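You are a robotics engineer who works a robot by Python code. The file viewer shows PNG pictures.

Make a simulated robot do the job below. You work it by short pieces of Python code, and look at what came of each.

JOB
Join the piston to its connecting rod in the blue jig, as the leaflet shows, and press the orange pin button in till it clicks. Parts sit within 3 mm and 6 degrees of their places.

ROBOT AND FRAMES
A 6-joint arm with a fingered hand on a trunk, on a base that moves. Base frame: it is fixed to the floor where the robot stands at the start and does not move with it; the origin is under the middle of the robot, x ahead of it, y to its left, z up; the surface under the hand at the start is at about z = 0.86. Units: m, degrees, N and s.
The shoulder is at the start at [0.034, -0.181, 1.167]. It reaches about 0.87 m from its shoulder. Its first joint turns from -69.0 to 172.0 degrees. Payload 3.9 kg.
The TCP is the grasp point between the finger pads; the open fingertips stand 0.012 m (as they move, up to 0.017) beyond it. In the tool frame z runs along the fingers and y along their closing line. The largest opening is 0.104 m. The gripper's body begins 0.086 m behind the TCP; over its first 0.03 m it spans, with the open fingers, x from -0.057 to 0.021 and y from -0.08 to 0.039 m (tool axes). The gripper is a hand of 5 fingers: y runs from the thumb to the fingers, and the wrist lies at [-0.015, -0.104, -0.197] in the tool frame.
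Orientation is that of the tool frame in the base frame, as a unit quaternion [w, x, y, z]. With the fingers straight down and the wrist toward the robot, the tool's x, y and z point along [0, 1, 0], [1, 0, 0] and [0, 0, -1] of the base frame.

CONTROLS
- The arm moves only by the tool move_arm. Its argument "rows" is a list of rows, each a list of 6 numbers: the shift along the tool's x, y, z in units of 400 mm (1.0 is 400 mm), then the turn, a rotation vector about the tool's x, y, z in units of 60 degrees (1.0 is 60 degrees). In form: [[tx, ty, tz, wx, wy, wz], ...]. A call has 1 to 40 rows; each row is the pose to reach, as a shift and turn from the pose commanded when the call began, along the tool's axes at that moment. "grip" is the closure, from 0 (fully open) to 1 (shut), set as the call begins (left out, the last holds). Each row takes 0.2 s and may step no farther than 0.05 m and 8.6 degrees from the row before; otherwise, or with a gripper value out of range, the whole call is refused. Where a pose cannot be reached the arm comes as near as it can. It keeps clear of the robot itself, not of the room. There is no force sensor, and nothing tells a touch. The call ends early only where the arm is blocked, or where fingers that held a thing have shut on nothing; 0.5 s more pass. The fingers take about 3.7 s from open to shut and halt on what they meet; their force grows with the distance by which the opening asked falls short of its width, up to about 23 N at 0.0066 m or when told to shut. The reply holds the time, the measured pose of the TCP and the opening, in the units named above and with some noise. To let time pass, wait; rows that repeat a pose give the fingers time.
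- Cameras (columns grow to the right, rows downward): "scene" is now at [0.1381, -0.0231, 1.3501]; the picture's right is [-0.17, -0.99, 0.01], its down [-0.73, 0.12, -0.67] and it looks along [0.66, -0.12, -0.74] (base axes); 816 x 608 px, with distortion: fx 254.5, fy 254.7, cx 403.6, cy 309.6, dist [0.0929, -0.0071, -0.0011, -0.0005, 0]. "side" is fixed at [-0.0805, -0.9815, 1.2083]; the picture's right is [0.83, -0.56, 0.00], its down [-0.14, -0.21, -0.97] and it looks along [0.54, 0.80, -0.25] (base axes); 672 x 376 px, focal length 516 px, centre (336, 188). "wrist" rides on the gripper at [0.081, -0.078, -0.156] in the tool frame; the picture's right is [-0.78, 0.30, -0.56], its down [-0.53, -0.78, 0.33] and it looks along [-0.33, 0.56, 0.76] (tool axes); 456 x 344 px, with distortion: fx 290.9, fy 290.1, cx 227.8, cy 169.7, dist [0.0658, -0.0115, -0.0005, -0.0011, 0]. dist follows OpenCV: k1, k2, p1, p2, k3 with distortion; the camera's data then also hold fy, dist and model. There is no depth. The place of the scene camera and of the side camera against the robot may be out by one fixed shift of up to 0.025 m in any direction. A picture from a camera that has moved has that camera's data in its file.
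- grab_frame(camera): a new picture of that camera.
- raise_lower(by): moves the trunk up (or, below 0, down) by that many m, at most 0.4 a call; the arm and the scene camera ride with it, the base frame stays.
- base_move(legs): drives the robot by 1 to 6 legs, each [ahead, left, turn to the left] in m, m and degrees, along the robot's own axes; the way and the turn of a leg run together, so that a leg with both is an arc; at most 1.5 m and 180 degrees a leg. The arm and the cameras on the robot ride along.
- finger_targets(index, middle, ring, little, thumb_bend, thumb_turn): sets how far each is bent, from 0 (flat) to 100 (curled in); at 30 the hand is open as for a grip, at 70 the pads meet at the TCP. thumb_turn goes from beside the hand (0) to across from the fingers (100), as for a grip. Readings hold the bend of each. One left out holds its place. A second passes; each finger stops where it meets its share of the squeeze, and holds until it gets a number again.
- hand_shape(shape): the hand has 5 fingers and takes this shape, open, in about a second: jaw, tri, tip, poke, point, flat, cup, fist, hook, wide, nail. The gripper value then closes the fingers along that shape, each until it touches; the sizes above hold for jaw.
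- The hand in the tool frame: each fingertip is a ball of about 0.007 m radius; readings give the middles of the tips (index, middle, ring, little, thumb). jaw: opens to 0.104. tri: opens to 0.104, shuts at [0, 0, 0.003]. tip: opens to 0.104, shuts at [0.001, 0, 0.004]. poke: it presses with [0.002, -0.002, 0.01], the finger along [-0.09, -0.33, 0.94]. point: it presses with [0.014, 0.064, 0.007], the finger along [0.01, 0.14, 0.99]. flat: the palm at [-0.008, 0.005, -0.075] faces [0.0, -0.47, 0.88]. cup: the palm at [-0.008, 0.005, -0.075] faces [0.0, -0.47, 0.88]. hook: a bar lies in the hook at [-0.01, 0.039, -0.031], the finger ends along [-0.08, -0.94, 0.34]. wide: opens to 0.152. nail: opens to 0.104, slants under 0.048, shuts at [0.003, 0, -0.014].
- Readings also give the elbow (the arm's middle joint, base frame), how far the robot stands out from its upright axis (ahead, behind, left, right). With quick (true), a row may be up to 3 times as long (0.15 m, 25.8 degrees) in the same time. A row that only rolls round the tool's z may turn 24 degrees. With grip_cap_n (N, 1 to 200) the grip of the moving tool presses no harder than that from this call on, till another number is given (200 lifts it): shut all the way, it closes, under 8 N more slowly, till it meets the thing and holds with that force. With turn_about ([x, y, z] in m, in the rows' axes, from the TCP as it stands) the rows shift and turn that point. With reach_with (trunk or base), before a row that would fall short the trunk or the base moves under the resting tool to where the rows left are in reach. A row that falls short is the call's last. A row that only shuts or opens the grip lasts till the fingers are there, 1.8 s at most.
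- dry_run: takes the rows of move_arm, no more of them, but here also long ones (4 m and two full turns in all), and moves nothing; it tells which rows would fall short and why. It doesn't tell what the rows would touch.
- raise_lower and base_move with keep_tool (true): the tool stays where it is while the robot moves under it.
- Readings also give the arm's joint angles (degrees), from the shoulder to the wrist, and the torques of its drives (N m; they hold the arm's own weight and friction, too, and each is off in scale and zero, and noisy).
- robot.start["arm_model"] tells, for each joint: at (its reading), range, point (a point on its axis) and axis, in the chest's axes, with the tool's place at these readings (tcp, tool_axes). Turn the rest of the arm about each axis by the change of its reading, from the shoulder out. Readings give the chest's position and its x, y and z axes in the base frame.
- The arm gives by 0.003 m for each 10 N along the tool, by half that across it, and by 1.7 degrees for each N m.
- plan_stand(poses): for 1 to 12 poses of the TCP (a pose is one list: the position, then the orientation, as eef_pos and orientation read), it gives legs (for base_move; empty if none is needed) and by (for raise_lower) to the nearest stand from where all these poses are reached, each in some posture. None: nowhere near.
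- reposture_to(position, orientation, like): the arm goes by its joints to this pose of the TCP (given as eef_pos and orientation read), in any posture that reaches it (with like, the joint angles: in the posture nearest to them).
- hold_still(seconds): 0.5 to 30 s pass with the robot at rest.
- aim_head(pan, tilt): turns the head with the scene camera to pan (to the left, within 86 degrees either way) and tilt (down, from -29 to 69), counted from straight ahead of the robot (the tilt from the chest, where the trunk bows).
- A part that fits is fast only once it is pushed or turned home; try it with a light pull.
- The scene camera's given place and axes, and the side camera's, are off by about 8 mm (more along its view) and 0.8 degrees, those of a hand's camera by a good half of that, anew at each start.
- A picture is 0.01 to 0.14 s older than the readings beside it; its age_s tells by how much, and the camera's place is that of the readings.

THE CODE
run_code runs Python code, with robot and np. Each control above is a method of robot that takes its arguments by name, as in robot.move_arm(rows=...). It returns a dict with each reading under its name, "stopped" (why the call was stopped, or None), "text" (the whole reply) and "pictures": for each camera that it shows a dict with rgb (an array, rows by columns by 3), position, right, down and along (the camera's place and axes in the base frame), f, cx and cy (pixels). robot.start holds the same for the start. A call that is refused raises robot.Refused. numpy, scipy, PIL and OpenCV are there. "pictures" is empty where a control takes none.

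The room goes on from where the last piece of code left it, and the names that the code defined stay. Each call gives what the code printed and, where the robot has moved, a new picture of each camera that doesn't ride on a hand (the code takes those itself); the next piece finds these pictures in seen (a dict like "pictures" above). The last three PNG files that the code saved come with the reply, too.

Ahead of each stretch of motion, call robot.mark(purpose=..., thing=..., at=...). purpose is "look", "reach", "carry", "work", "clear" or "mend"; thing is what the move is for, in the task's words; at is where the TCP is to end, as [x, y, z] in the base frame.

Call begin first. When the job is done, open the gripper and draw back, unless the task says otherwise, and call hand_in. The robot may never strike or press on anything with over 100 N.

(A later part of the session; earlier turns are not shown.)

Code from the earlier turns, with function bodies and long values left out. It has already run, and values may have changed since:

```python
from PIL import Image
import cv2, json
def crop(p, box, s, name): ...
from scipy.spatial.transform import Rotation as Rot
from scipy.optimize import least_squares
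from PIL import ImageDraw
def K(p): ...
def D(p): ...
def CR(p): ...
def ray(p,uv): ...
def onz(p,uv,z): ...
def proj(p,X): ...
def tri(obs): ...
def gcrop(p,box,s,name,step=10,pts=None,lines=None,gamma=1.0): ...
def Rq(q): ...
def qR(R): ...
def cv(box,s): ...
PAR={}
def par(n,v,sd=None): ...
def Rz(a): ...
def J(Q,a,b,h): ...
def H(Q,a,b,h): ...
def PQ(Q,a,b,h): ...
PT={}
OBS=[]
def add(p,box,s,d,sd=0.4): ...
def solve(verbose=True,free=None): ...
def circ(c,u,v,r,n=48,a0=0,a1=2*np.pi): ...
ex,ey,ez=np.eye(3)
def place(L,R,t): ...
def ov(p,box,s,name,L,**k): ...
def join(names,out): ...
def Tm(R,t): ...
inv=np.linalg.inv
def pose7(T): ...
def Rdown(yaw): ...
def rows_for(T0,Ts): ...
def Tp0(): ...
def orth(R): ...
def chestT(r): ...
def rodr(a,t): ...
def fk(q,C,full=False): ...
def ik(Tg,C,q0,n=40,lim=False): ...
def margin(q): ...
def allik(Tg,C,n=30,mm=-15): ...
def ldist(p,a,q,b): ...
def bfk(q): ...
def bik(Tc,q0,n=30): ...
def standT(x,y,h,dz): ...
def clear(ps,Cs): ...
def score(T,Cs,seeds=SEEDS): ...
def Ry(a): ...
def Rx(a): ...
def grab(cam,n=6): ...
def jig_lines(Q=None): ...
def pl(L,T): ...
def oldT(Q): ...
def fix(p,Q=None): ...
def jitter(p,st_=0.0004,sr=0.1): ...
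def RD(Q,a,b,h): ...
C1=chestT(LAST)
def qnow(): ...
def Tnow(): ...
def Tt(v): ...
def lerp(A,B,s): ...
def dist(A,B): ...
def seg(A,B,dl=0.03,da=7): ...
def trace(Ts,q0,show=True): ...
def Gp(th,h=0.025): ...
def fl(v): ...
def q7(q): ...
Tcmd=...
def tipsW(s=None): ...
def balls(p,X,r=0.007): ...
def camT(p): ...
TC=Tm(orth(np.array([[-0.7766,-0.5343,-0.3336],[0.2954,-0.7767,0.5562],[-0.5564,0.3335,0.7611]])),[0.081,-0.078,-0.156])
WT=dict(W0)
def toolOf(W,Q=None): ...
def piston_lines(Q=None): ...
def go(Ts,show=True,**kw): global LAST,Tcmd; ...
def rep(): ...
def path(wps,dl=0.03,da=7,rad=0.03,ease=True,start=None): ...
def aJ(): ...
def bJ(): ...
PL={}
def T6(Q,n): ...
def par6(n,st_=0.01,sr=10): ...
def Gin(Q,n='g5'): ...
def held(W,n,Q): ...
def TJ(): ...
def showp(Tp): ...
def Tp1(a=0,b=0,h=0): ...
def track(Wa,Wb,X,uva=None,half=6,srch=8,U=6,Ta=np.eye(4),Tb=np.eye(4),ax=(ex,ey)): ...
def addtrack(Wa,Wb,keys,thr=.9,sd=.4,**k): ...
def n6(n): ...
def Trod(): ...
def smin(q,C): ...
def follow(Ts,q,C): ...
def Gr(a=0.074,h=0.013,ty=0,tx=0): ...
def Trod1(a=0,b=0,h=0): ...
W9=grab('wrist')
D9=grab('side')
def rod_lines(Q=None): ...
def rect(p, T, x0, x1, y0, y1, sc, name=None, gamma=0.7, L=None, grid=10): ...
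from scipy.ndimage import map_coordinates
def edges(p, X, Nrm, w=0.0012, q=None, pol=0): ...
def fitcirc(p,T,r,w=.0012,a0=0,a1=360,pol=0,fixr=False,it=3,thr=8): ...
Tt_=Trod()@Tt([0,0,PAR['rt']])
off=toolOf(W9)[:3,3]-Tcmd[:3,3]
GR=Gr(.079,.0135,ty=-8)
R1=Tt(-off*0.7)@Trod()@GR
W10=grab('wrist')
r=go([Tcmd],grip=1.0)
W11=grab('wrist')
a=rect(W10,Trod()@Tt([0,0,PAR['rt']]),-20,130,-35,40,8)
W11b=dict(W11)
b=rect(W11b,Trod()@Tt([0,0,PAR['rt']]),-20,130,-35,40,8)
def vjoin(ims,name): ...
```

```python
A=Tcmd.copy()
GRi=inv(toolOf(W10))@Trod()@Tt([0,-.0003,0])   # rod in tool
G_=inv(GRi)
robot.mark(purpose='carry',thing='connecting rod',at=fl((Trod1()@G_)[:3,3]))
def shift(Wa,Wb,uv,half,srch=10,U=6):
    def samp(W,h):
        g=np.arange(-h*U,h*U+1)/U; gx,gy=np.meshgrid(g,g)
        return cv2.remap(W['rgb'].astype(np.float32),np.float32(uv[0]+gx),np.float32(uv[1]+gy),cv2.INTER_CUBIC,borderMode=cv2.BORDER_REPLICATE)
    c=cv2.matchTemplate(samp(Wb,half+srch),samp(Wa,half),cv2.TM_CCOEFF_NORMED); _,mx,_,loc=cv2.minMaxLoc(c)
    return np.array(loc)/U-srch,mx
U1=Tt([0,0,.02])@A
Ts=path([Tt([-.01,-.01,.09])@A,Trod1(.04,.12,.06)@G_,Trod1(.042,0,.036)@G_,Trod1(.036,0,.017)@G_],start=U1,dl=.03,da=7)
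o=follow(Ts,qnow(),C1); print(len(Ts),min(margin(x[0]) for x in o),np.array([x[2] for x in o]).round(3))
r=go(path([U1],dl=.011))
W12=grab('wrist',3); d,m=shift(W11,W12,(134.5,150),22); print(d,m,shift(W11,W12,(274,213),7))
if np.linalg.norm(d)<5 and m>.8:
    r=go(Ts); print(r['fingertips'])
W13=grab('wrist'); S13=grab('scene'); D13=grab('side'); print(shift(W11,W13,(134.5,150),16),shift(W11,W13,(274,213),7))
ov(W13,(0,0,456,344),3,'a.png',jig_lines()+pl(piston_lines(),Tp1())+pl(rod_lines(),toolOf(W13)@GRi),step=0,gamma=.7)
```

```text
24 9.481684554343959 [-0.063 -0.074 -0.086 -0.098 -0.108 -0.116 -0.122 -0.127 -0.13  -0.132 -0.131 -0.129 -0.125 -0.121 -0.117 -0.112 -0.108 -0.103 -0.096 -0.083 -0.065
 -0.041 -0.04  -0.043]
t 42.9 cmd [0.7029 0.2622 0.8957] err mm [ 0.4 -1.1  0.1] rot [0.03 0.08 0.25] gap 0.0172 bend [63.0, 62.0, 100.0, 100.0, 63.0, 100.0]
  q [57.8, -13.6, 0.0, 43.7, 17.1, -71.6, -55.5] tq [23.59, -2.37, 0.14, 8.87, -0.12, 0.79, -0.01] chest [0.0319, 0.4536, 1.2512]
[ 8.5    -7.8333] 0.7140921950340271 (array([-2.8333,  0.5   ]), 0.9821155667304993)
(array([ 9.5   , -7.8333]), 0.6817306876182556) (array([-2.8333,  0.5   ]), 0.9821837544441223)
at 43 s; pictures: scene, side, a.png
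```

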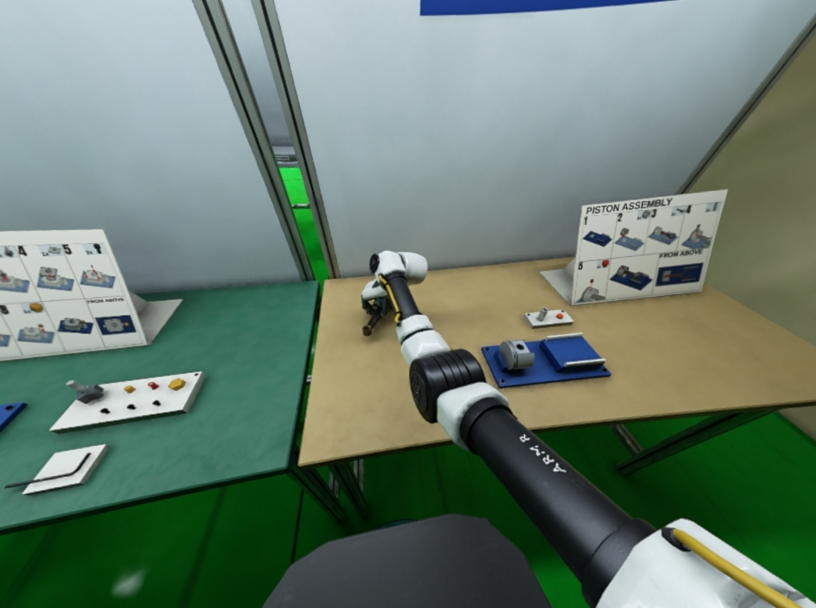

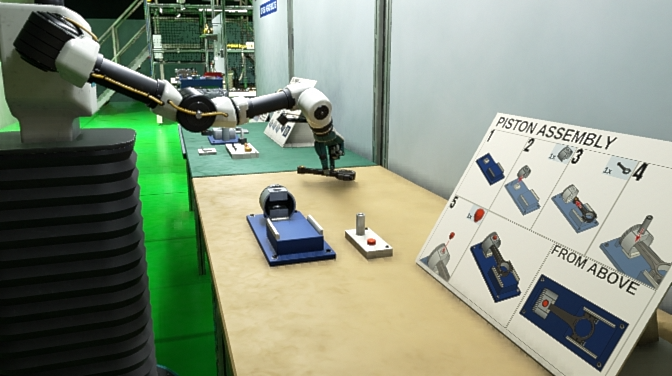

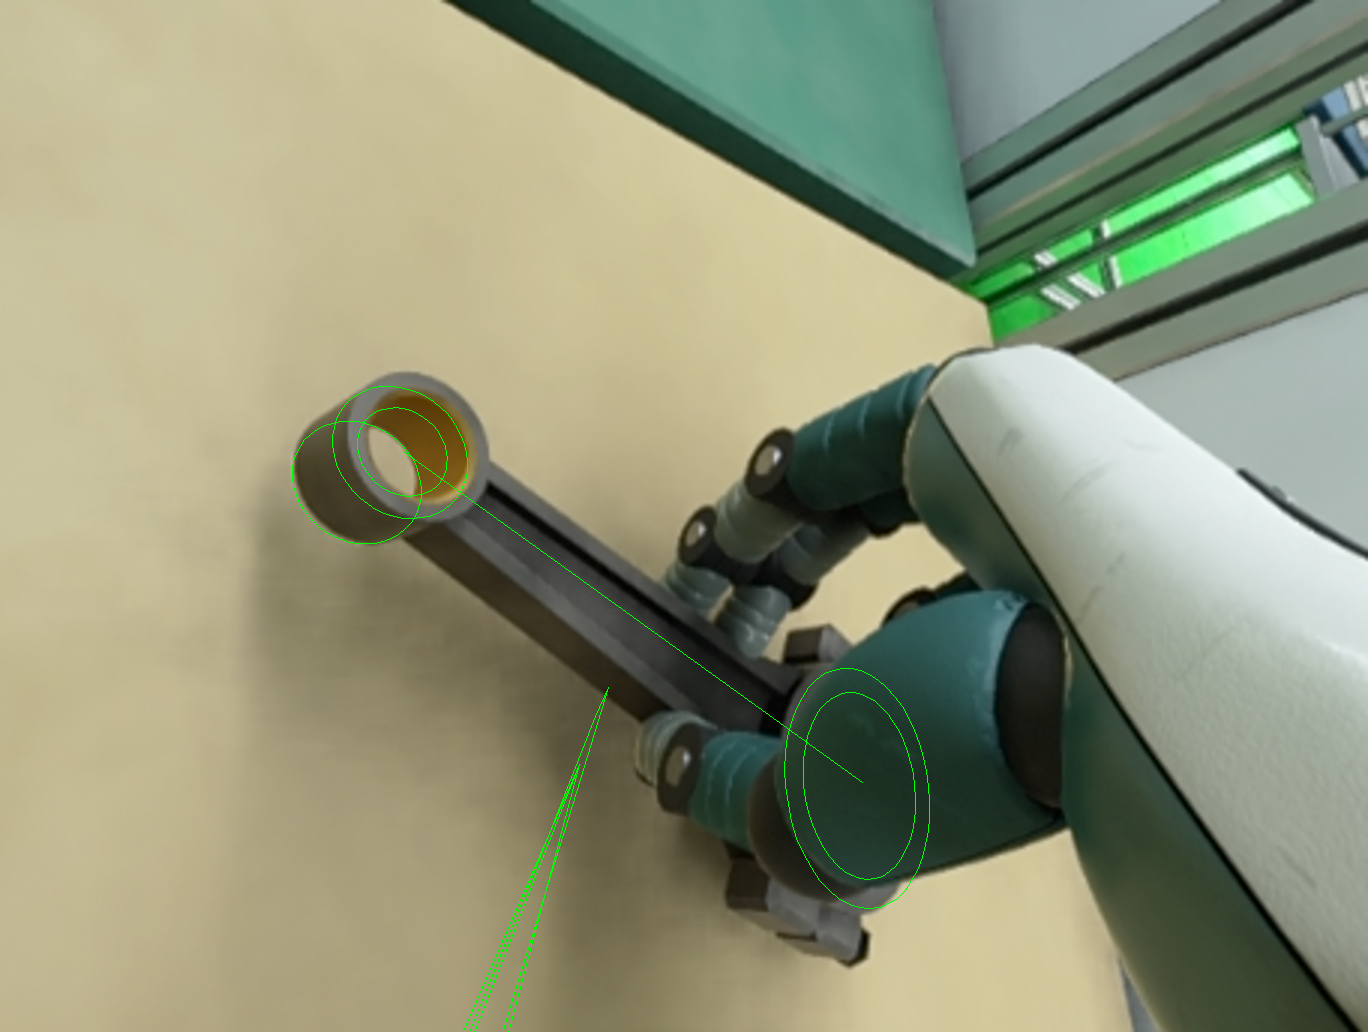

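```python
def intool(W):
    q=dict(WT); q['rgb']=W['rgb']; q.pop('flt',None); return q
def arc(r,h,a0,a1,n,c=(0,0)):
    t=np.radians(np.linspace(a0,a1,n)); N=np.stack([np.cos(t),np.sin(t),0*t],1); return (r*N+[c[0],c[1],h])/1000,N
def line(a,b,n):
    a=np.array(a,float);b=np.array(b,float); d=(b-a)/np.linalg.norm(b-a); return np.linspace(a,b,n)/1000,np.tile(np.cross(ez,d),(n,1))
def tf(T,X): return X@T[:3,:3].T+T[:3,3]
RE=[arc(12.9,18.5,45,150,16),arc(12.9,18.5,180,300,16),arc(12.9,0,190,290,14),line((16,8.1,16),(55,10,16),12),line((16,-8.1,16),(60,-10.3,16),12),line((18,-8.2,2.5),(45,-9.5,2.5),8),
    line((113,28,15),(113,33,15),4),line((113,28,3),(113,33,3),4),line((115,35.3,15),(121,35.3,15),4),line((113,-29,3),(113,-34,3),4),line((115,-35.3,15),(127,-35.3,15),6),line((133,-35.3,15),(143,-35.3,15),6)]
Wr=intool(W11); RX=[];RN=[]
for X,N in RE:
    E,m=edges(Wr,tf(GRi,X),N@GRi[:3,:3].T,.0015); E=tf(inv(GRi),E); d=((E-X)*N).sum(1)*1000; ok=(m>6)&(np.abs(d-np.median(d))<.5); print(ok.sum(),np.median(d).round(2),end=' | ')
    RX.append(E[ok]); RN.append(N[ok])
RX=np.concatenate(RX); RN=np.concatenate(RN)
def dT(x,c): return Tt(c)@Tm(Rot.from_rotvec(np.radians(x[3:])).as_matrix(),np.array(x[:3])/1000)@Tt(-np.array(c))
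def fitpose(p,T0,X,N,c,x0=np.zeros(6),ws=(.003,.002,.0012,.0008,.0008),pri=(3,3,3,5,5,5),thr=6):
    q=fix(p); x=np.array(x0,float)
    for w in ws:
        T=T0@dT(x,c); E,m=edges(p,tf(T,X),N@T[:3,:3].T,w,q); ok=m>thr
        uv=proj(q,E[ok]); tg=proj(q,E[ok]+.001*np.cross(ez,N[ok])@T[:3,:3].T)-uv; n=np.stack([tg[:,1],-tg[:,0]],1); n/=np.linalg.norm(n,axis=1)[:,None]
        s=least_squares(lambda x:np.r_[((proj(q,tf(T0@dT(x,c),X[ok]))-uv)*n).sum(1)/.3,(x-x0)/np.array(pri)],x,loss='soft_l1'); x=s.x
    print('pose',x.round(2),'sd',np.sqrt(np.diag(inv(s.jac.T@s.jac))).round(2),'n',ok.sum(),'med px',(np.median(np.abs(s.fun))*.3).round(2))
    return T0@dT(x,c),x
print()
cR=[.079,0,.009]
for W in (W11,W12,W13): G13,x13=fitpose(intool(W),GRi,RX,RN,cR,[0,0,0,0,0 if W is W11 else 3,0])
gcrop(W13,(85,110,305,330),5.5,'a.png',pts=proj(fix(WT),tf(G13,RX)),step=0,gamma=.6)
gcrop(D13,(290,145,365,195),14,'b.png',gamma=.6,step=0,lines=[proj(fix(D13),l) for l in pl(rod_lines(),toolOf(W13)@G13)])
```

```text
16 0.34 | 15 -0.16 | 14 0.44 | 12 0.44 | 12 -0.06 | 8 -0.41 | 3 -0.66 | 4 -0.75 | 4 1.09 | 0 0.06 | 3 -0.62 | 3 -0.88 | 
pose [-0.01 -0.01  0.02 -0.03  0.01  0.01] sd [0.05 0.09 0.15 0.17 0.11 0.07] n 94 med px 0.02
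pose [-0.11 -0.04 -0.25 -0.6   4.04  0.14] sd [0.06 0.1  0.17 0.18 0.11 0.07] n 94 med px 0.07
pose [-0.12 -0.05 -0.22 -0.62  4.05  0.15] sd [0.06 0.1  0.17 0.18 0.11 0.07] n 94 med px 0.08
at 43 s; pictures: a.png, b.png
```

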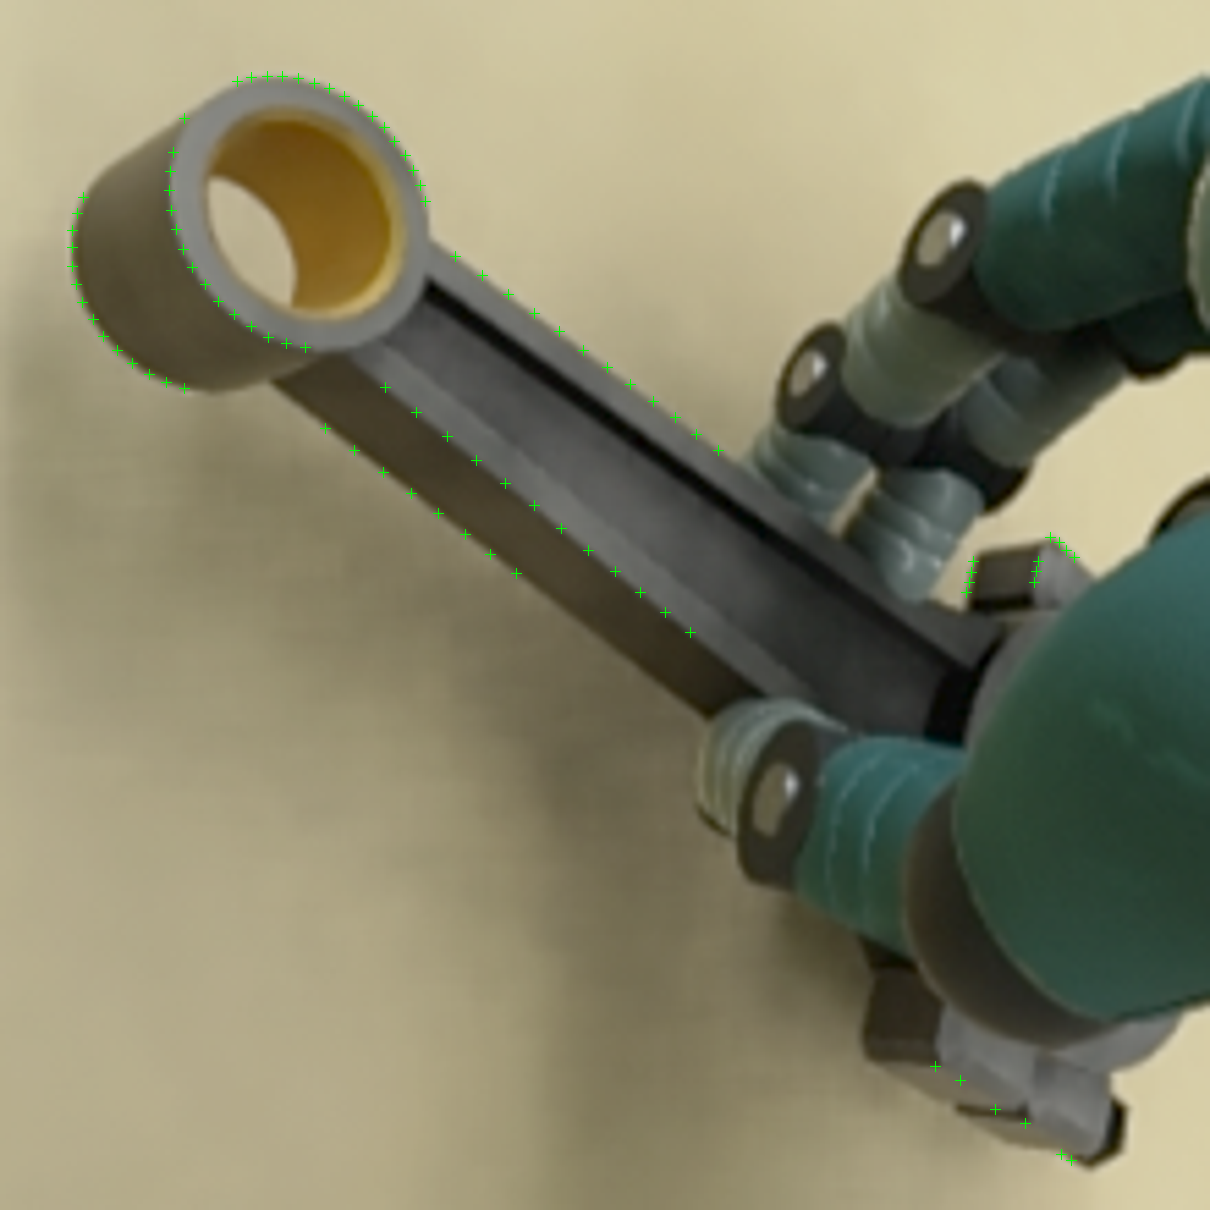

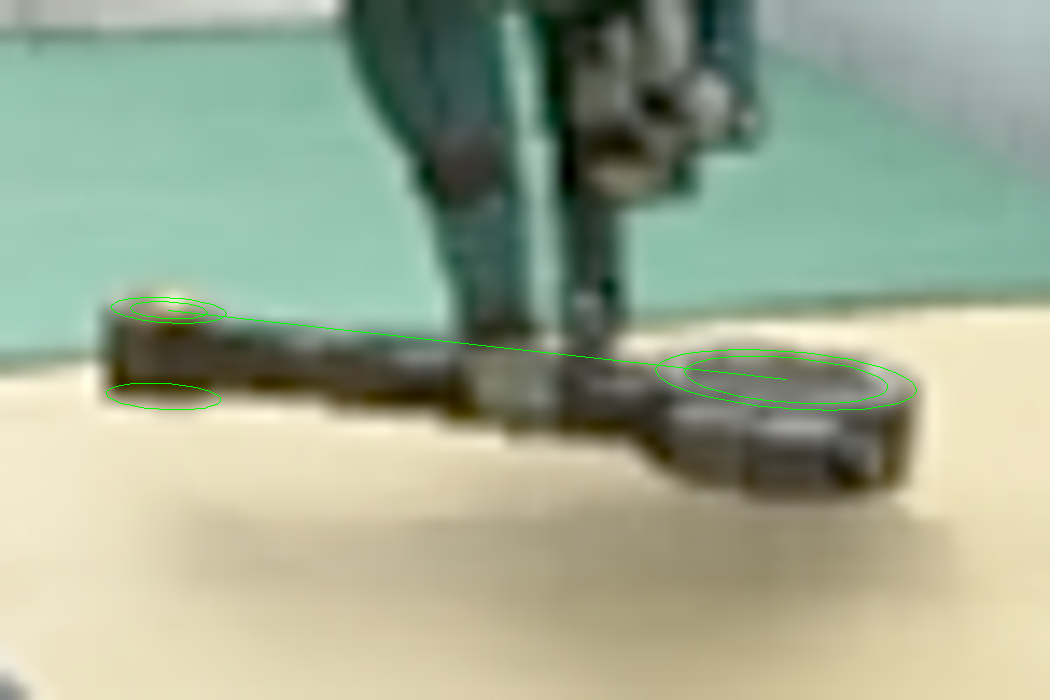

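```python
Wp=Trod1(.04,.12,.055)@G_
M1=lerp(Tcmd,Wp,.3); M1[2,3]=Tcmd[2,3]+.025
r=go(path([M1],dl=.028,da=6))
W14=grab('wrist',3); G14,x14=fitpose(intool(W14),GRi,RX,RN,cR,x13)
if abs(x14[4]-x13[4])<1.0:
    Gh=inv(GRi@dT(x14*0.5,cR))
    Ts=path([Wp,Trod1(.042,0,.036)@Gh,Trod1(.036,0,.018)@Gh],dl=.028,da=6)
    o=follow(Ts,qnow(),C1); print(len(Ts),min(margin(x[0]) for x in o),np.array([x[2] for x in o]).round(3))
    r=go(Ts); print(r['fingertips'])
    W15=grab('wrist'); S15=grab('scene'); D15=grab('side')
    G15,x15=fitpose(intool(W15),GRi,RX,RN,cR,x14)
    ov(W15,(0,0,456,344),3,'a.png',jig_lines()+pl(piston_lines(),Tp1()),step=0,gamma=.7,pts=proj(fix(WT),tf(G15,RX)))
```

```text
t 45.0 cmd [0.6375 0.1373 0.9207] err mm [-1.6  0.1 -0.9] rot [ 0.11  0.33 -0.01] gap 0.0168 bend [63.0, 62.0, 100.0, 100.0, 63.0, 100.0]
  q [44.7, -3.4, 0.0, 73.6, 15.5, -83.6, -40.7] tq [22.41, -0.07, 0.0, 8.3, -0.24, 1.09, -0.06] chest [0.0318, 0.4529, 1.2503]
pose [-0.12 -0.04 -0.24 -0.52  4.16  0.11] sd [0.06 0.11 0.17 0.18 0.11 0.07] n 94 med px 0.06
19 20.799882710309273 [-0.12  -0.124 -0.128 -0.13  -0.13  -0.129 -0.127 -0.124 -0.12  -0.116 -0.111 -0.107 -0.102 -0.094 -0.081 -0.064 -0.042 -0.042 -0.045]
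t 49.3 cmd [ 0.3705 -0.1176  0.9332] err mm [-0.6 -0.5 -1.2] rot [-0.26 -0.08 -0.09] gap 0.0168 bend [63.0, 62.0, 100.0, 100.0, 63.0, 100.0]
  q [-1.5, 59.0, 0.0, 113.0, 37.5, -66.8, 20.2] tq [10.64, 13.67, 0.14, 4.35, -1.43, 0.88, -0.06] chest [0.0288, 0.4515, 1.2508]
[[0.0093, 0.0155, 0.004], [-0.0078, 0.0171, 0.004], [-0.0257, -0.0051, -0.0645], [-0.0376, -0.0048, -0.0703], [0.0005, -0.0156, 0.0031]]
pose [-0.2  -0.12 -0.05 -0.44  4.36  0.21] sd [0.07 0.11 0.18 0.19 0.12 0.07] n 91 med px 0.1
at 49 s; pictures: scene, side, a.png
```

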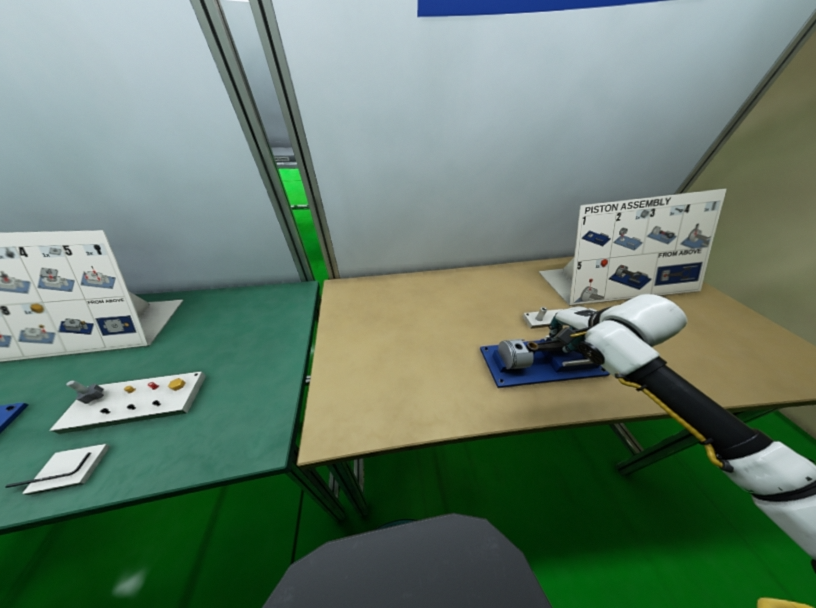

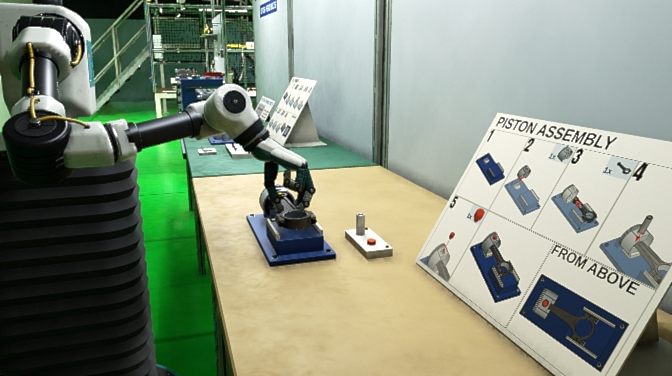

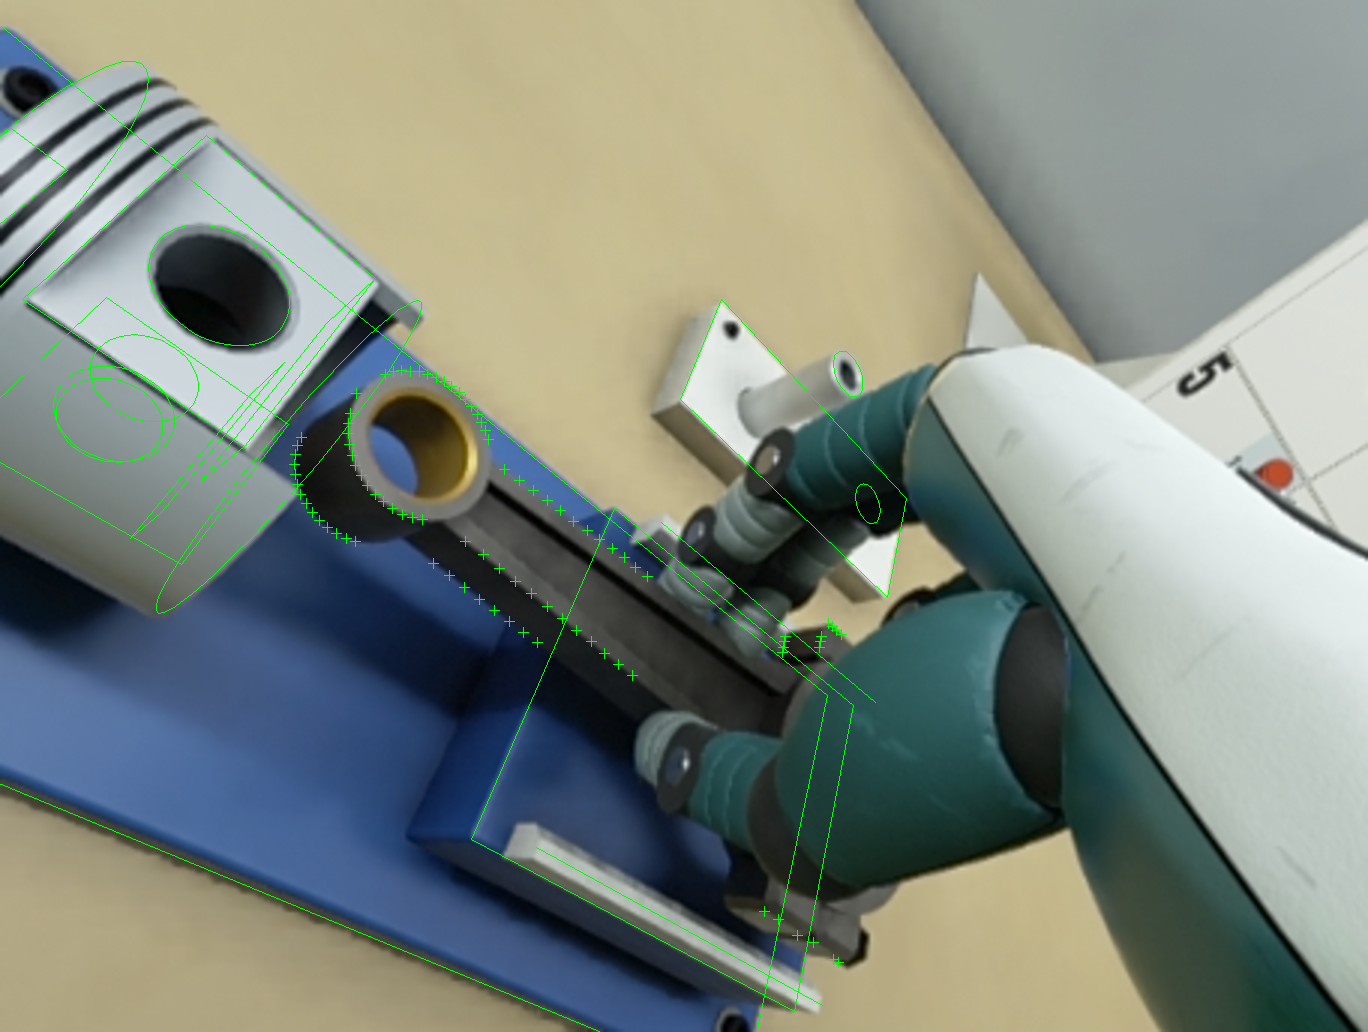

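```python
gcrop(W15,(0,15,150,160),7,'a.png',gamma=.9,step=0)
gcrop(W15,(125,255,285,344),6,'/tmp/a.jpg',gamma=.7,step=0); gcrop(W15,(190,90,305,205),6,'/tmp/b.jpg',gamma=.8,step=0); join(['/tmp/a.jpg','/tmp/b.jpg'],'b.png')
gcrop(D15,(250,175,330,245),12,'c.png',gamma=.6,step=0)
```

```text
at 49 s; pictures: a.png, b.png, c.png
```

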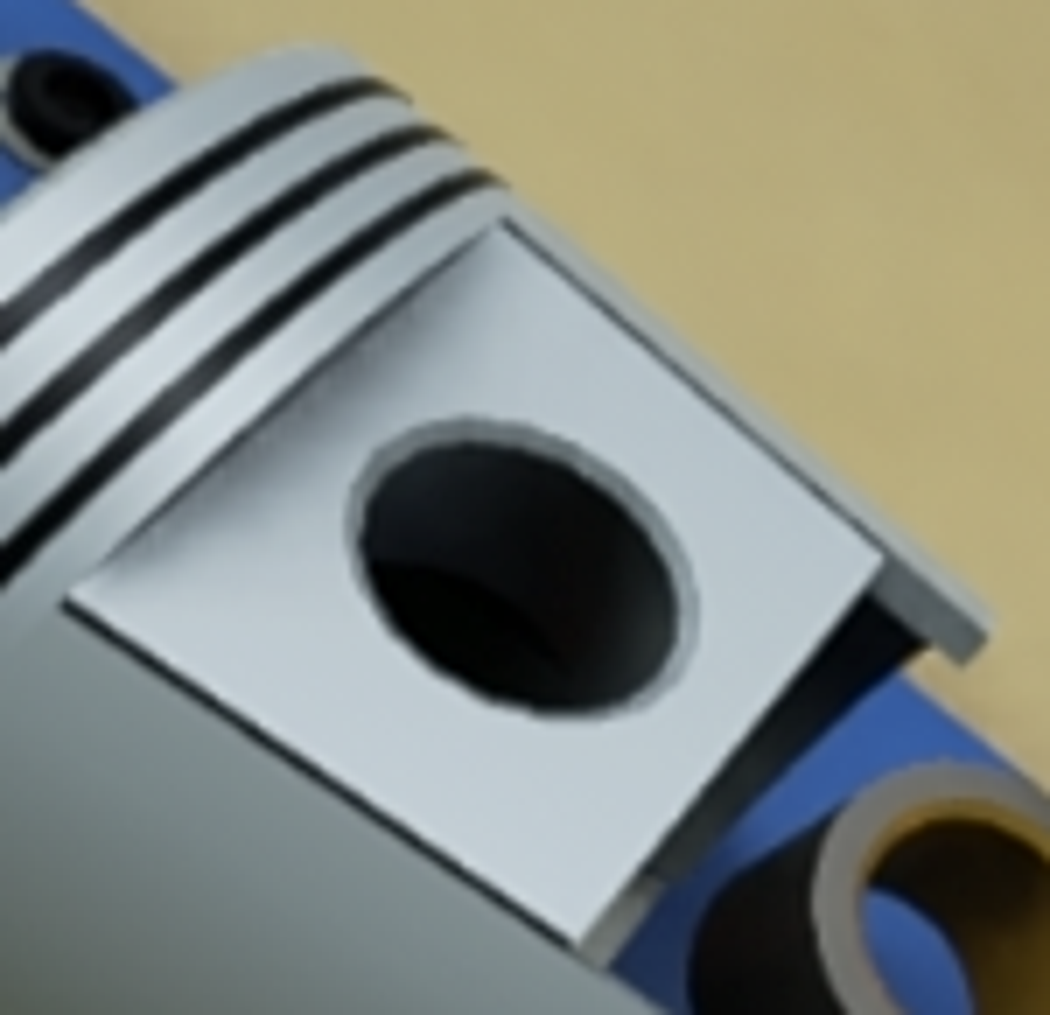

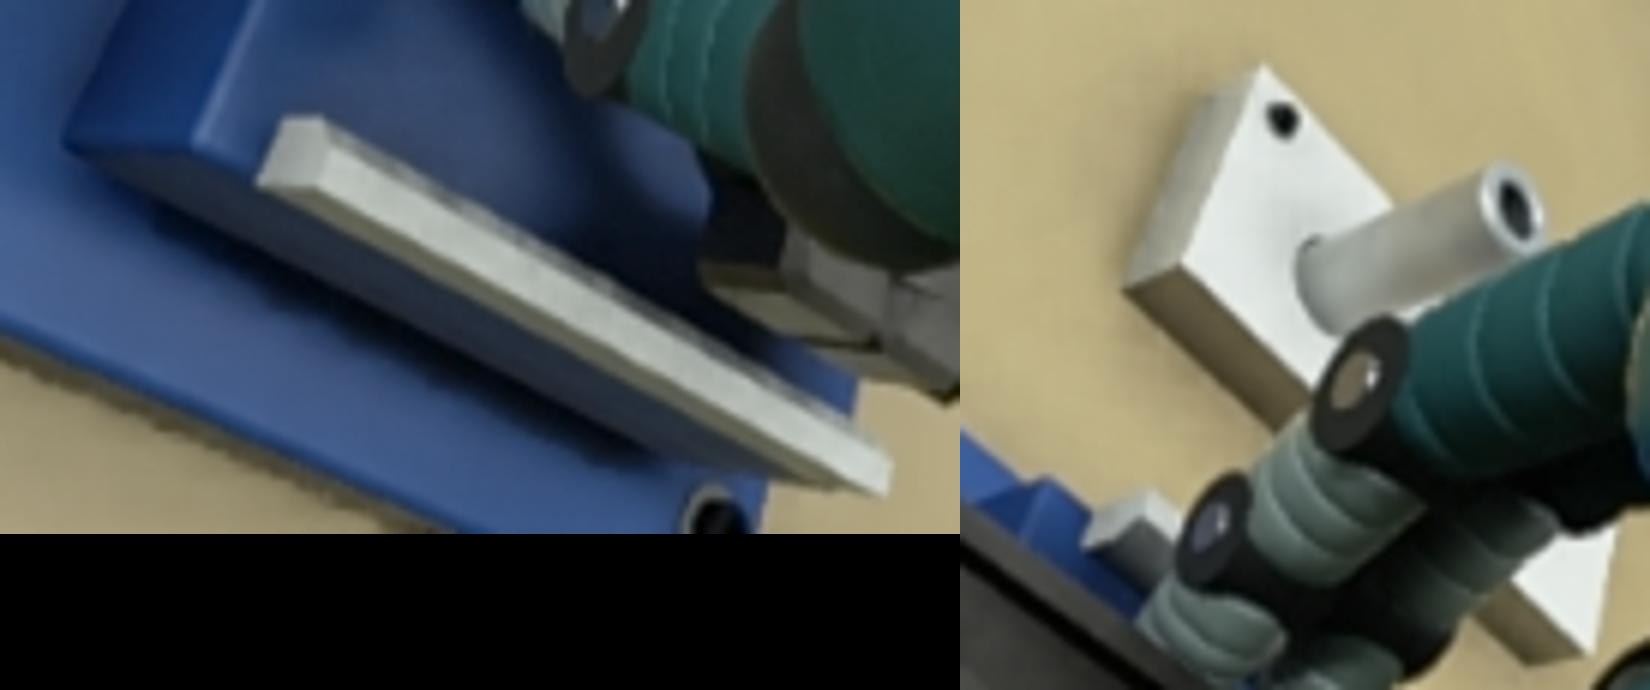

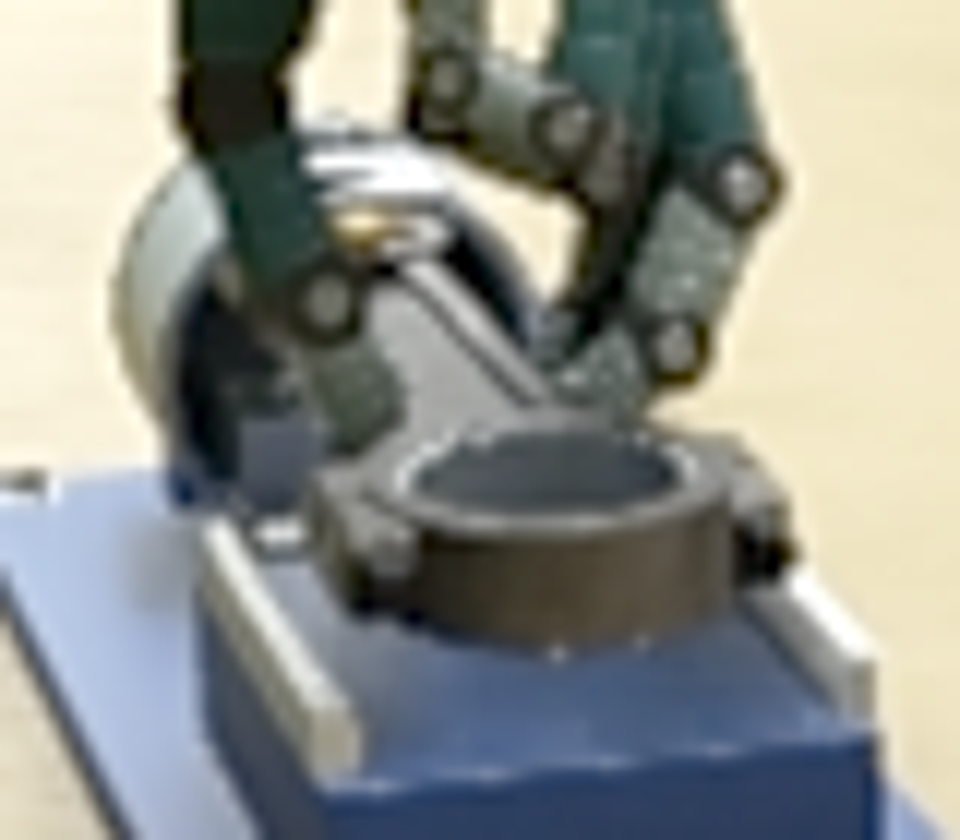

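```python
for n,s_ in dict(pj_tx=.002,pj_ty=.002,pj_tz=.0003,pj_rx=.003,pj_ry=.003,pj_rz=.03).items(): par(n,0.,s_)
def TJ(Q=None):
    Q=Q or PAR; return Tm(Rz(Q['jyaw']),J(Q,0,0,0))
def TB(Q=None):   # frame at the bore's axis on the seat, jig-like axes
    Q=Q or PAR; return TJ(Q)@Tt([0,0,Q['sh']])@T6(Q,'pj')
def TPJ(Q=None):
    Q=Q or PAR; return TB(Q)@Tm(np.stack([-ez,ey,ex],1),[-Q['qp'],0,Q['qf']])
for k in PL: PT['J'+k]=lambda Q,k=k:(TPJ(Q)@np.r_[PL[k](Q),1])[:3]
par('ri',.037); par('ro',.043)
PT['railiFL']=lambda Q:J(Q,Q['ra0'],Q['ri'],Q['th']); PT['railoNL']=lambda Q:J(Q,Q['ra0'],-Q['ro'],Q['th']); PT['railoFL']=lambda Q:J(Q,Q['ra0'],Q['ro'],Q['th'])
jitter(W15,.0012,.15)
add(W15,(0,15),7,dict(JqcOL=(499,224),JqcOR=(68,594),JqoOL=(883,561),JqoOR=(578,945),boltFL=(72,97)))
add(W15,(125,255),6,dict(topNL=(193,152),topbNL=(60,146),railNL=(327,170),railNR=(888,479),railoNL=(257,183)),.5)
add(W15,(190,90),6,{k:(x-960,y) for k,(x,y) in dict(holdFL=(1263,63),holdNL=(1182,262),holdbNL=(1122,290),holdNR=(1593,656),holdbNR=(1530,667),hboltFL=(1283,120),pin=(1515,209),topFL=(1052,477),railiFL=(1081,545),railoFL=(1094,514)).items()})
add(D9,(245,175),10,{k:(x-650,y) for k,(x,y) in dict(JqoOR=(897,174),JqoOL=(1075,160),JqiOR=(899,264),JqiOL=(1078,249),JqiBR=(901,349),JqiBL=(1081,335),JqoBR=(904,436),JqoBL=(1084,420),Jqhole=(972,149)).items()},.5)
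solve(False)
print({k:round(PAR[k]*1000,1) for k in ['z0','sh','th','rh','ri','ro','qf','qg','qh','qp','qc','rt','pinh','buth','hh']+n6('pj')})
def Ttop(): return TB()@Tt([0,0,2*PAR['qf']])
Xh,rh_,uvh=fitcirc(W15,Ttop(),.0096,w=.0006)
fitcirc(W15,Ttop()@Tt([0,0,-.001]),.0085,w=.0006,a0=-20,a1=190)
def showr(T,ref=None):
    d=inv(TJ() if ref is None else ref)@T
    print('rod small end',(d[:3,3]*1000).round(1),'big end',((d@[PAR['rl'],0,0,1])[:3]*1000).round(1),'rot',np.degrees(Rot.from_matrix(d[:3,:3]).as_rotvec()).round(2))
showr(toolOf(W15)@G15); print('off',toolOf(W15)[:3,3]-Tcmd[:3,3])
fitcirc(intool(W11),GRi@Tt([0,0,.0185]),.009)
print(proj(fix(D15),tf(toolOf(W15)@G15,np.array([[0,0,.0185],[PAR['rl'],0,.0185]]))),cv((250,175),12)(372,227),cv((250,175),12)(548,474))
```

```text
{'z0': np.float64(861.4), 'sh': np.float64(20.9), 'th': np.float64(39.9), 'rh': np.float64(50.8), 'ri': np.float64(38.1), 'ro': np.float64(43.4), 'qf': np.float64(29.6), 'qg': np.float64(9.9), 'qh': np.float64(42.3), 'qp': np.float64(27.1), 'qc': np.float64(12.7), 'rt': np.float64(18.2), 'pinh': np.float64(56.1), 'buth': np.float64(23.2), 'hh': np.float64(14.9), 'pj_tx': np.float64(0.1), 'pj_ty': np.float64(-0.5), 'pj_tz': np.float64(0.0), 'pj_rx': np.float64(-1.0), 'pj_ry': np.float64(0.7), 'pj_rz': np.float64(-14.5)}
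circle c mm [0.03 0.18] r 9.92 n 67 med 0.09
circle c mm [ 0.07 -0.02] r 8.99 n 72 med 0.05
rod small end [35.2 -0.6 60.3] big end [166.4  -0.1  55.7] rot [-0.15  2.    0.22]
off [ 0.0001  0.0001 -0.0005]
circle c mm [-0.04 -0.38] r 9.05 n 70 med 0.05
[[280.2072 194.1457]
 [295.1098 213.9862]] (280.5, 193.41666666666666) (295.1666666666667, 214.0)
at 49 s; pictures: none, as the robot has not moved
```

```python
def learn(W,items,w=.001):
    Xs=[];Ns=[]
    for T,(X,N) in items:
        X=tf(T,X); N=N@T[:3,:3].T; E,m=edges(W,X,N,w); d=((E-X)*N).sum(1)*1000; uv=proj(fix(W),E)
        ok=(m>12)&(np.abs(d-np.median(d))<.4)&(uv>2).all(1)&(uv<[453,341]).all(1); print(ok.sum(),np.median(d).round(2),end=' | ')
        Xs.append(E[ok]); Ns.append(N[ok])
    print(); return np.concatenate(Xs),np.concatenate(Ns)
def TH_(): return Tm(Rz(PAR['hyaw']),H(PAR,0,0,0))
SX,SN=learn(W15,[(Ttop(),arc(9,-1,-20,190,20)),(Ttop(),line((-12,-19.1,0),(13,-19.1,0),10)),(Ttop(),line((-12,19.1,0),(13,19.1,0),10)),(Ttop(),line((15.2,-10,0),(15.2,17,0),10)),
   (TJ(),line((107,-43.4,50.8),(196,-43.4,50.8),12)),(TJ(),line((104.3,-42.5,40),(104.3,-39,40),4)),(TJ(),line((104.3,42.5,40),(104.3,39,40),4)),(TJ(),line((20,60.7,10.8),(35,60.7,10.8),4)),
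   (TH_(),line((-58,25.8,14.9),(-15,25.8,14.9),8)),(TH_(),line((-58,-25.8,14.9),(-35,-25.8,14.9),8)),(TH_(),line((-61.9,-22,14.9),(-61.9,22,14.9),8)),(TH_(),line((61.9,-22,14.9),(61.9,0,14.9),6))])
def locate(W,X=None,N=None):
    X=SX if X is None else X; N=SN if N is None else N
    T0=toolOf(W); uv=proj(fix(W),X); ok=(uv>4).all(1)&(uv<[451,339]).all(1)
    Tw,x=fitpose(W,np.eye(4),X[ok],N[ok],T0[:3,3],ws=(.002,.0015,.001,.0006,.0006),pri=(1.5,1.5,1.5,.15,.15,.15),thr=12)
    W['T']=inv(Tw)@T0; print(' off',((W['T'][:3,3]-Tcmd[:3,3])*1000).round(2)); return W['T']
def asfound(W):
    q=dict(WT); q['rgb']=W['rgb']; T=W['T']@TC; q['position']=T[:3,3]; q['right'],q['down'],q['along']=T[:3,:3].T; return q
Tr=locate(W15)@G15; showr(Tr)
def Trg(a,h=.0414): return TJ()@Tt([PAR['pj_tx']+a,PAR['pj_ty'],h])@Tm(Rz(.003)@Ry(.1),[0,0,0])
Tg=Trg(.032)@inv(Tr)@Tcmd
r=go(path([Tt([0,0,.012])@Tg,Tg],dl=.006,da=2,rad=.003))
def rodstate(x0):
    W=grab('wrist'); G,x=fitpose(intool(W),GRi,RX,RN,cR,x0,ws=(.0015,.001,.0008,.0008)); Tr=locate(W)@G; showr(Tr); return W,Tr,x
W16,Tr,x16=rodstate(x15)
gcrop(W16,(0,0,456,344),3,'a.png',step=0,gamma=.7,pts=proj(fix(asfound(W16)),np.r_[SX,tf(Tr,RX)]))
D16=grab('side'); gcrop(D16,(250,175,330,245),12,'c.png',gamma=.6,step=0)
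```

```text
19 0.02 | 10 0.04 | 10 0.0 | 10 0.04 | 12 -0.25 | 4 -0.44 | 4 0.27 | 0 -0.33 | 5 0.25 | 8 -0.46 | 7 -0.1 | 5 -0.17 | 
pose [-0.01  0.    0.    0.   -0.    0.  ] sd [0.05 0.04 0.11 0.04 0.05 0.03] n 94 med px 0.0
 off [ 0.07  0.09 -0.45]
rod small end [35.2 -0.6 60.3] big end [166.4  -0.1  55.7] rot [-0.15  2.    0.22]
t 51.4 cmd [ 0.3715 -0.1142  0.9169] err mm [-1.1  0.5 -0.5] rot [ 0.11  0.   -0.07] gap 0.0171 bend [63.0, 63.0, 100.0, 100.0, 63.0, 100.0]
  q [-0.4, 53.1, 0.0, 112.2, 32.2, -68.8, 16.7] tq [10.87, 12.82, 0.11, 5.15, -1.58, 0.86, -0.06] chest [0.0288, 0.4517, 1.2508]
pose [-0.18 -0.   -0.46 -0.    3.65 -1.26] sd [0.09 0.14 0.22 0.21 0.12 0.08] n 82 med px 0.1
pose [ 0.03  0.68  0.35  0.11 -0.03 -0.11] sd [0.06 0.05 0.11 0.03 0.05 0.03] n 92 med px 0.08
 off [ 0.54  0.52 -0.71]
rod small end [31.6  2.  40.2] big end [162.9  -0.8  40.9] rot [ 0.41 -0.33 -1.24]
at 51 s; pictures: scene, side, a.png, c.png
```

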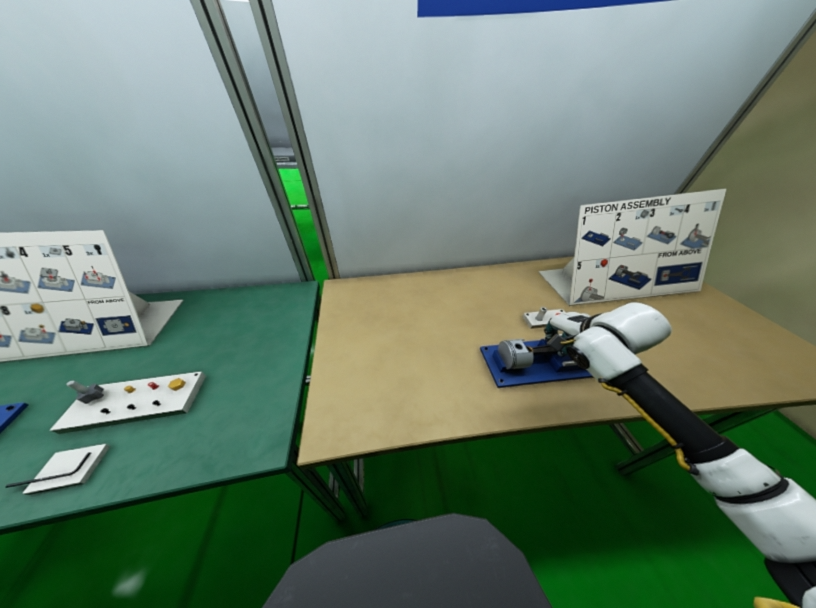

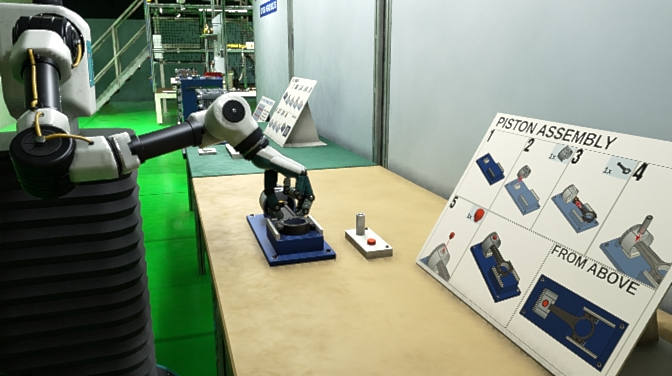

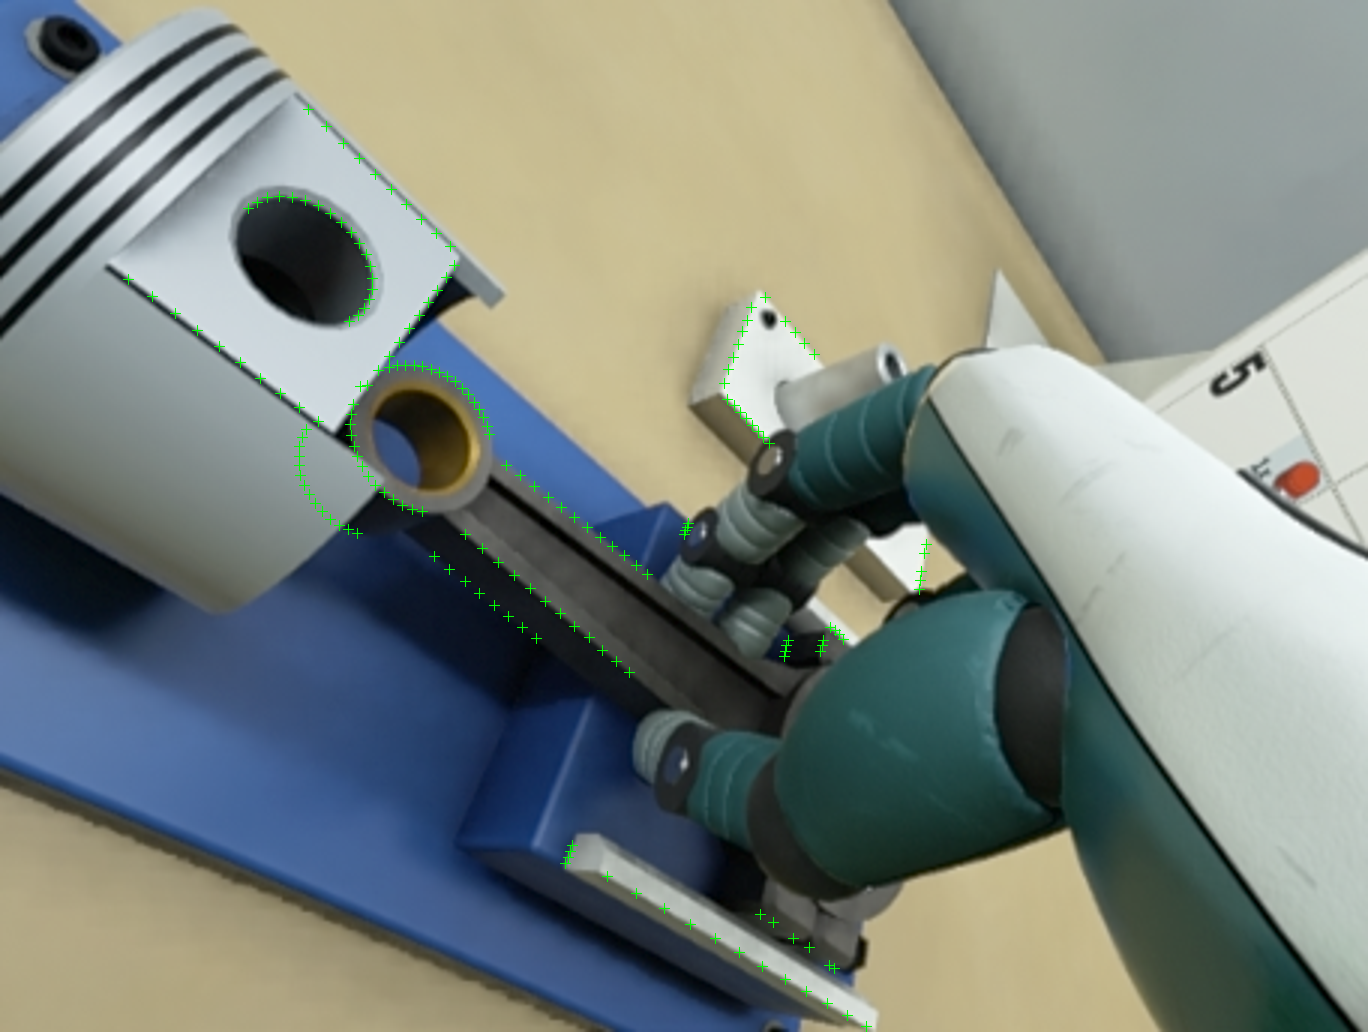

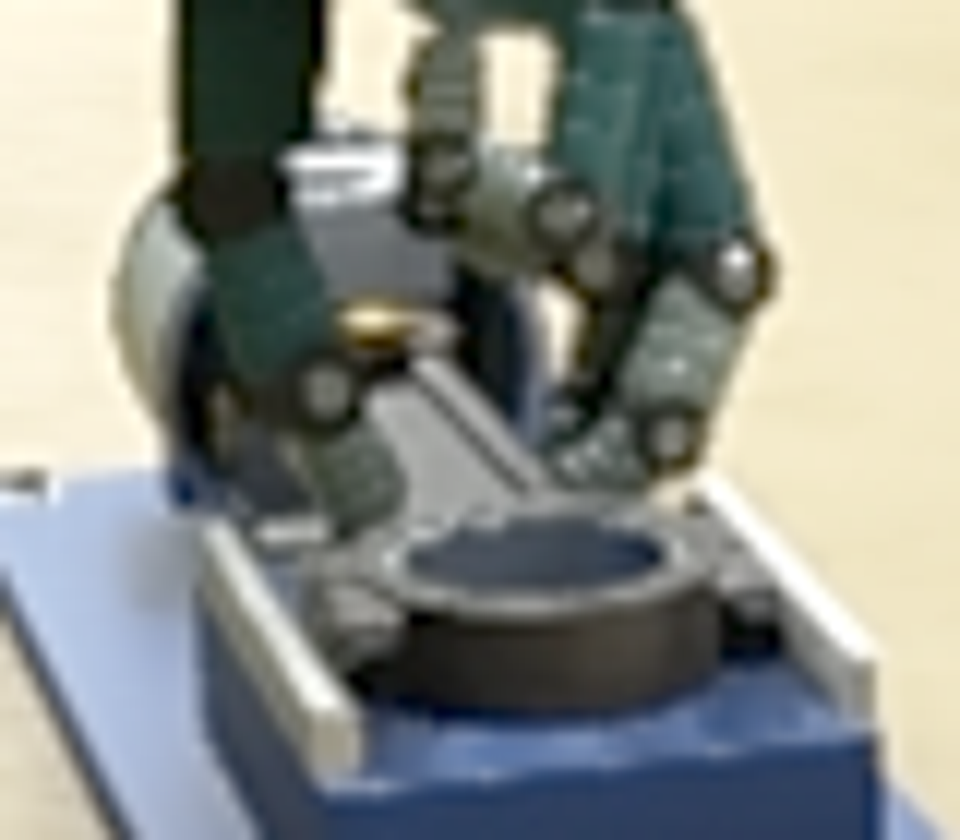

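```python
def visible(T,X):
    # is a rod point hidden by the piston?
    c=fix(asfound(Wcur))['position']; Pw=tf(T,X); s=np.linspace(0.01,.4,60)[None,:,None]
    Pp=tf(inv(TPJ()),(Pw[:,None]+s*(c-Pw)[:,None]).reshape(-1,3)).reshape(len(X),-1,3)
    rr=np.hypot(Pp[...,0],Pp[...,1])
    hid=((rr>.029)&(rr<.037)&(Pp[...,2]<PAR['qH']+.002)&(np.abs(Pp[...,1])>.017))|((rr<.037)&(Pp[...,0]<-.009)&(Pp[...,2]<PAR['qh']+.0015))
    return ~hid.any(1)
def rodstate(x0,W=None,pri=(.3,.3,.4,1,3,3)):
    global Wcur
    W=W or grab('wrist'); Wcur=W; T=locate(W); v=visible(T@GRi@dT(x0,cR),RX)
    G,x=fitpose(intool(W),GRi,RX[v],RN[v],cR,x0,ws=(.0015,.001,.0008,.0008),pri=pri); Tr=T@G; showr(Tr); W['v']=v; return W,Tr,x
W16,Tr,x16=rodstate(x16,W16)
def Trg(a,hs=.0415,hb=.0410,bs=None,bb=-.0003):
    bs=PAR['pj_ty'] if bs is None else bs
    return TJ()@Tt([PAR['pj_tx']+a,bs,hs])@Tm(Rz((bb-bs)/PAR['rl'])@Ry(np.degrees((hs-hb)/PAR['rl'])),[0,0,0])
Tg=Trg(.0295)@inv(Tr)@Tcmd
r=go([lerp(Tcmd,Tg,.5),Tg])
W17,Tr,x17=rodstate(x16)
```

```text
pose [ 0.03  0.68  0.35  0.11 -0.03 -0.11] sd [0.06 0.05 0.11 0.03 0.05 0.03] n 92 med px 0.08
 off [ 0.54  0.52 -0.71]
pose [-0.2  -0.02 -0.43  0.02  3.67 -1.26] sd [0.12 0.13 0.22 0.22 0.13 0.09] n 65 med px 0.1
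rod small end [31.6  2.  40.2] big end [162.9  -0.9  40.9] rot [ 0.43 -0.3  -1.25]
t 52.2 cmd [ 0.3715 -0.1123  0.9175] err mm [ 0.2 -0.3 -0.3] rot [-0.23 -0.09 -0.2 ] gap 0.0171 bend [63.0, 63.0, 100.0, 100.0, 63.0, 100.0]
  q [-0.6, 53.9, 0.0, 112.4, 33.7, -68.4, 16.1] tq [9.97, 13.74, 0.03, 5.59, -1.42, 1.05, 0.01] chest [0.0289, 0.4516, 1.2508]
pose [-0.58  0.   -0.15  0.11  0.04  0.03] sd [0.06 0.05 0.12 0.04 0.05 0.03] n 89 med px 0.06
 off [ 0.4   0.41 -0.39]
pose [-0.21 -0.08 -0.39 -0.07  4.07 -1.42] sd [0.13 0.13 0.22 0.23 0.13 0.09] n 61 med px 0.06
rod small end [29.7 -0.2 42. ] big end [161.   -0.7  41.3] rot [-0.02  0.33 -0.26]
at 52 s; pictures: scene, side
```

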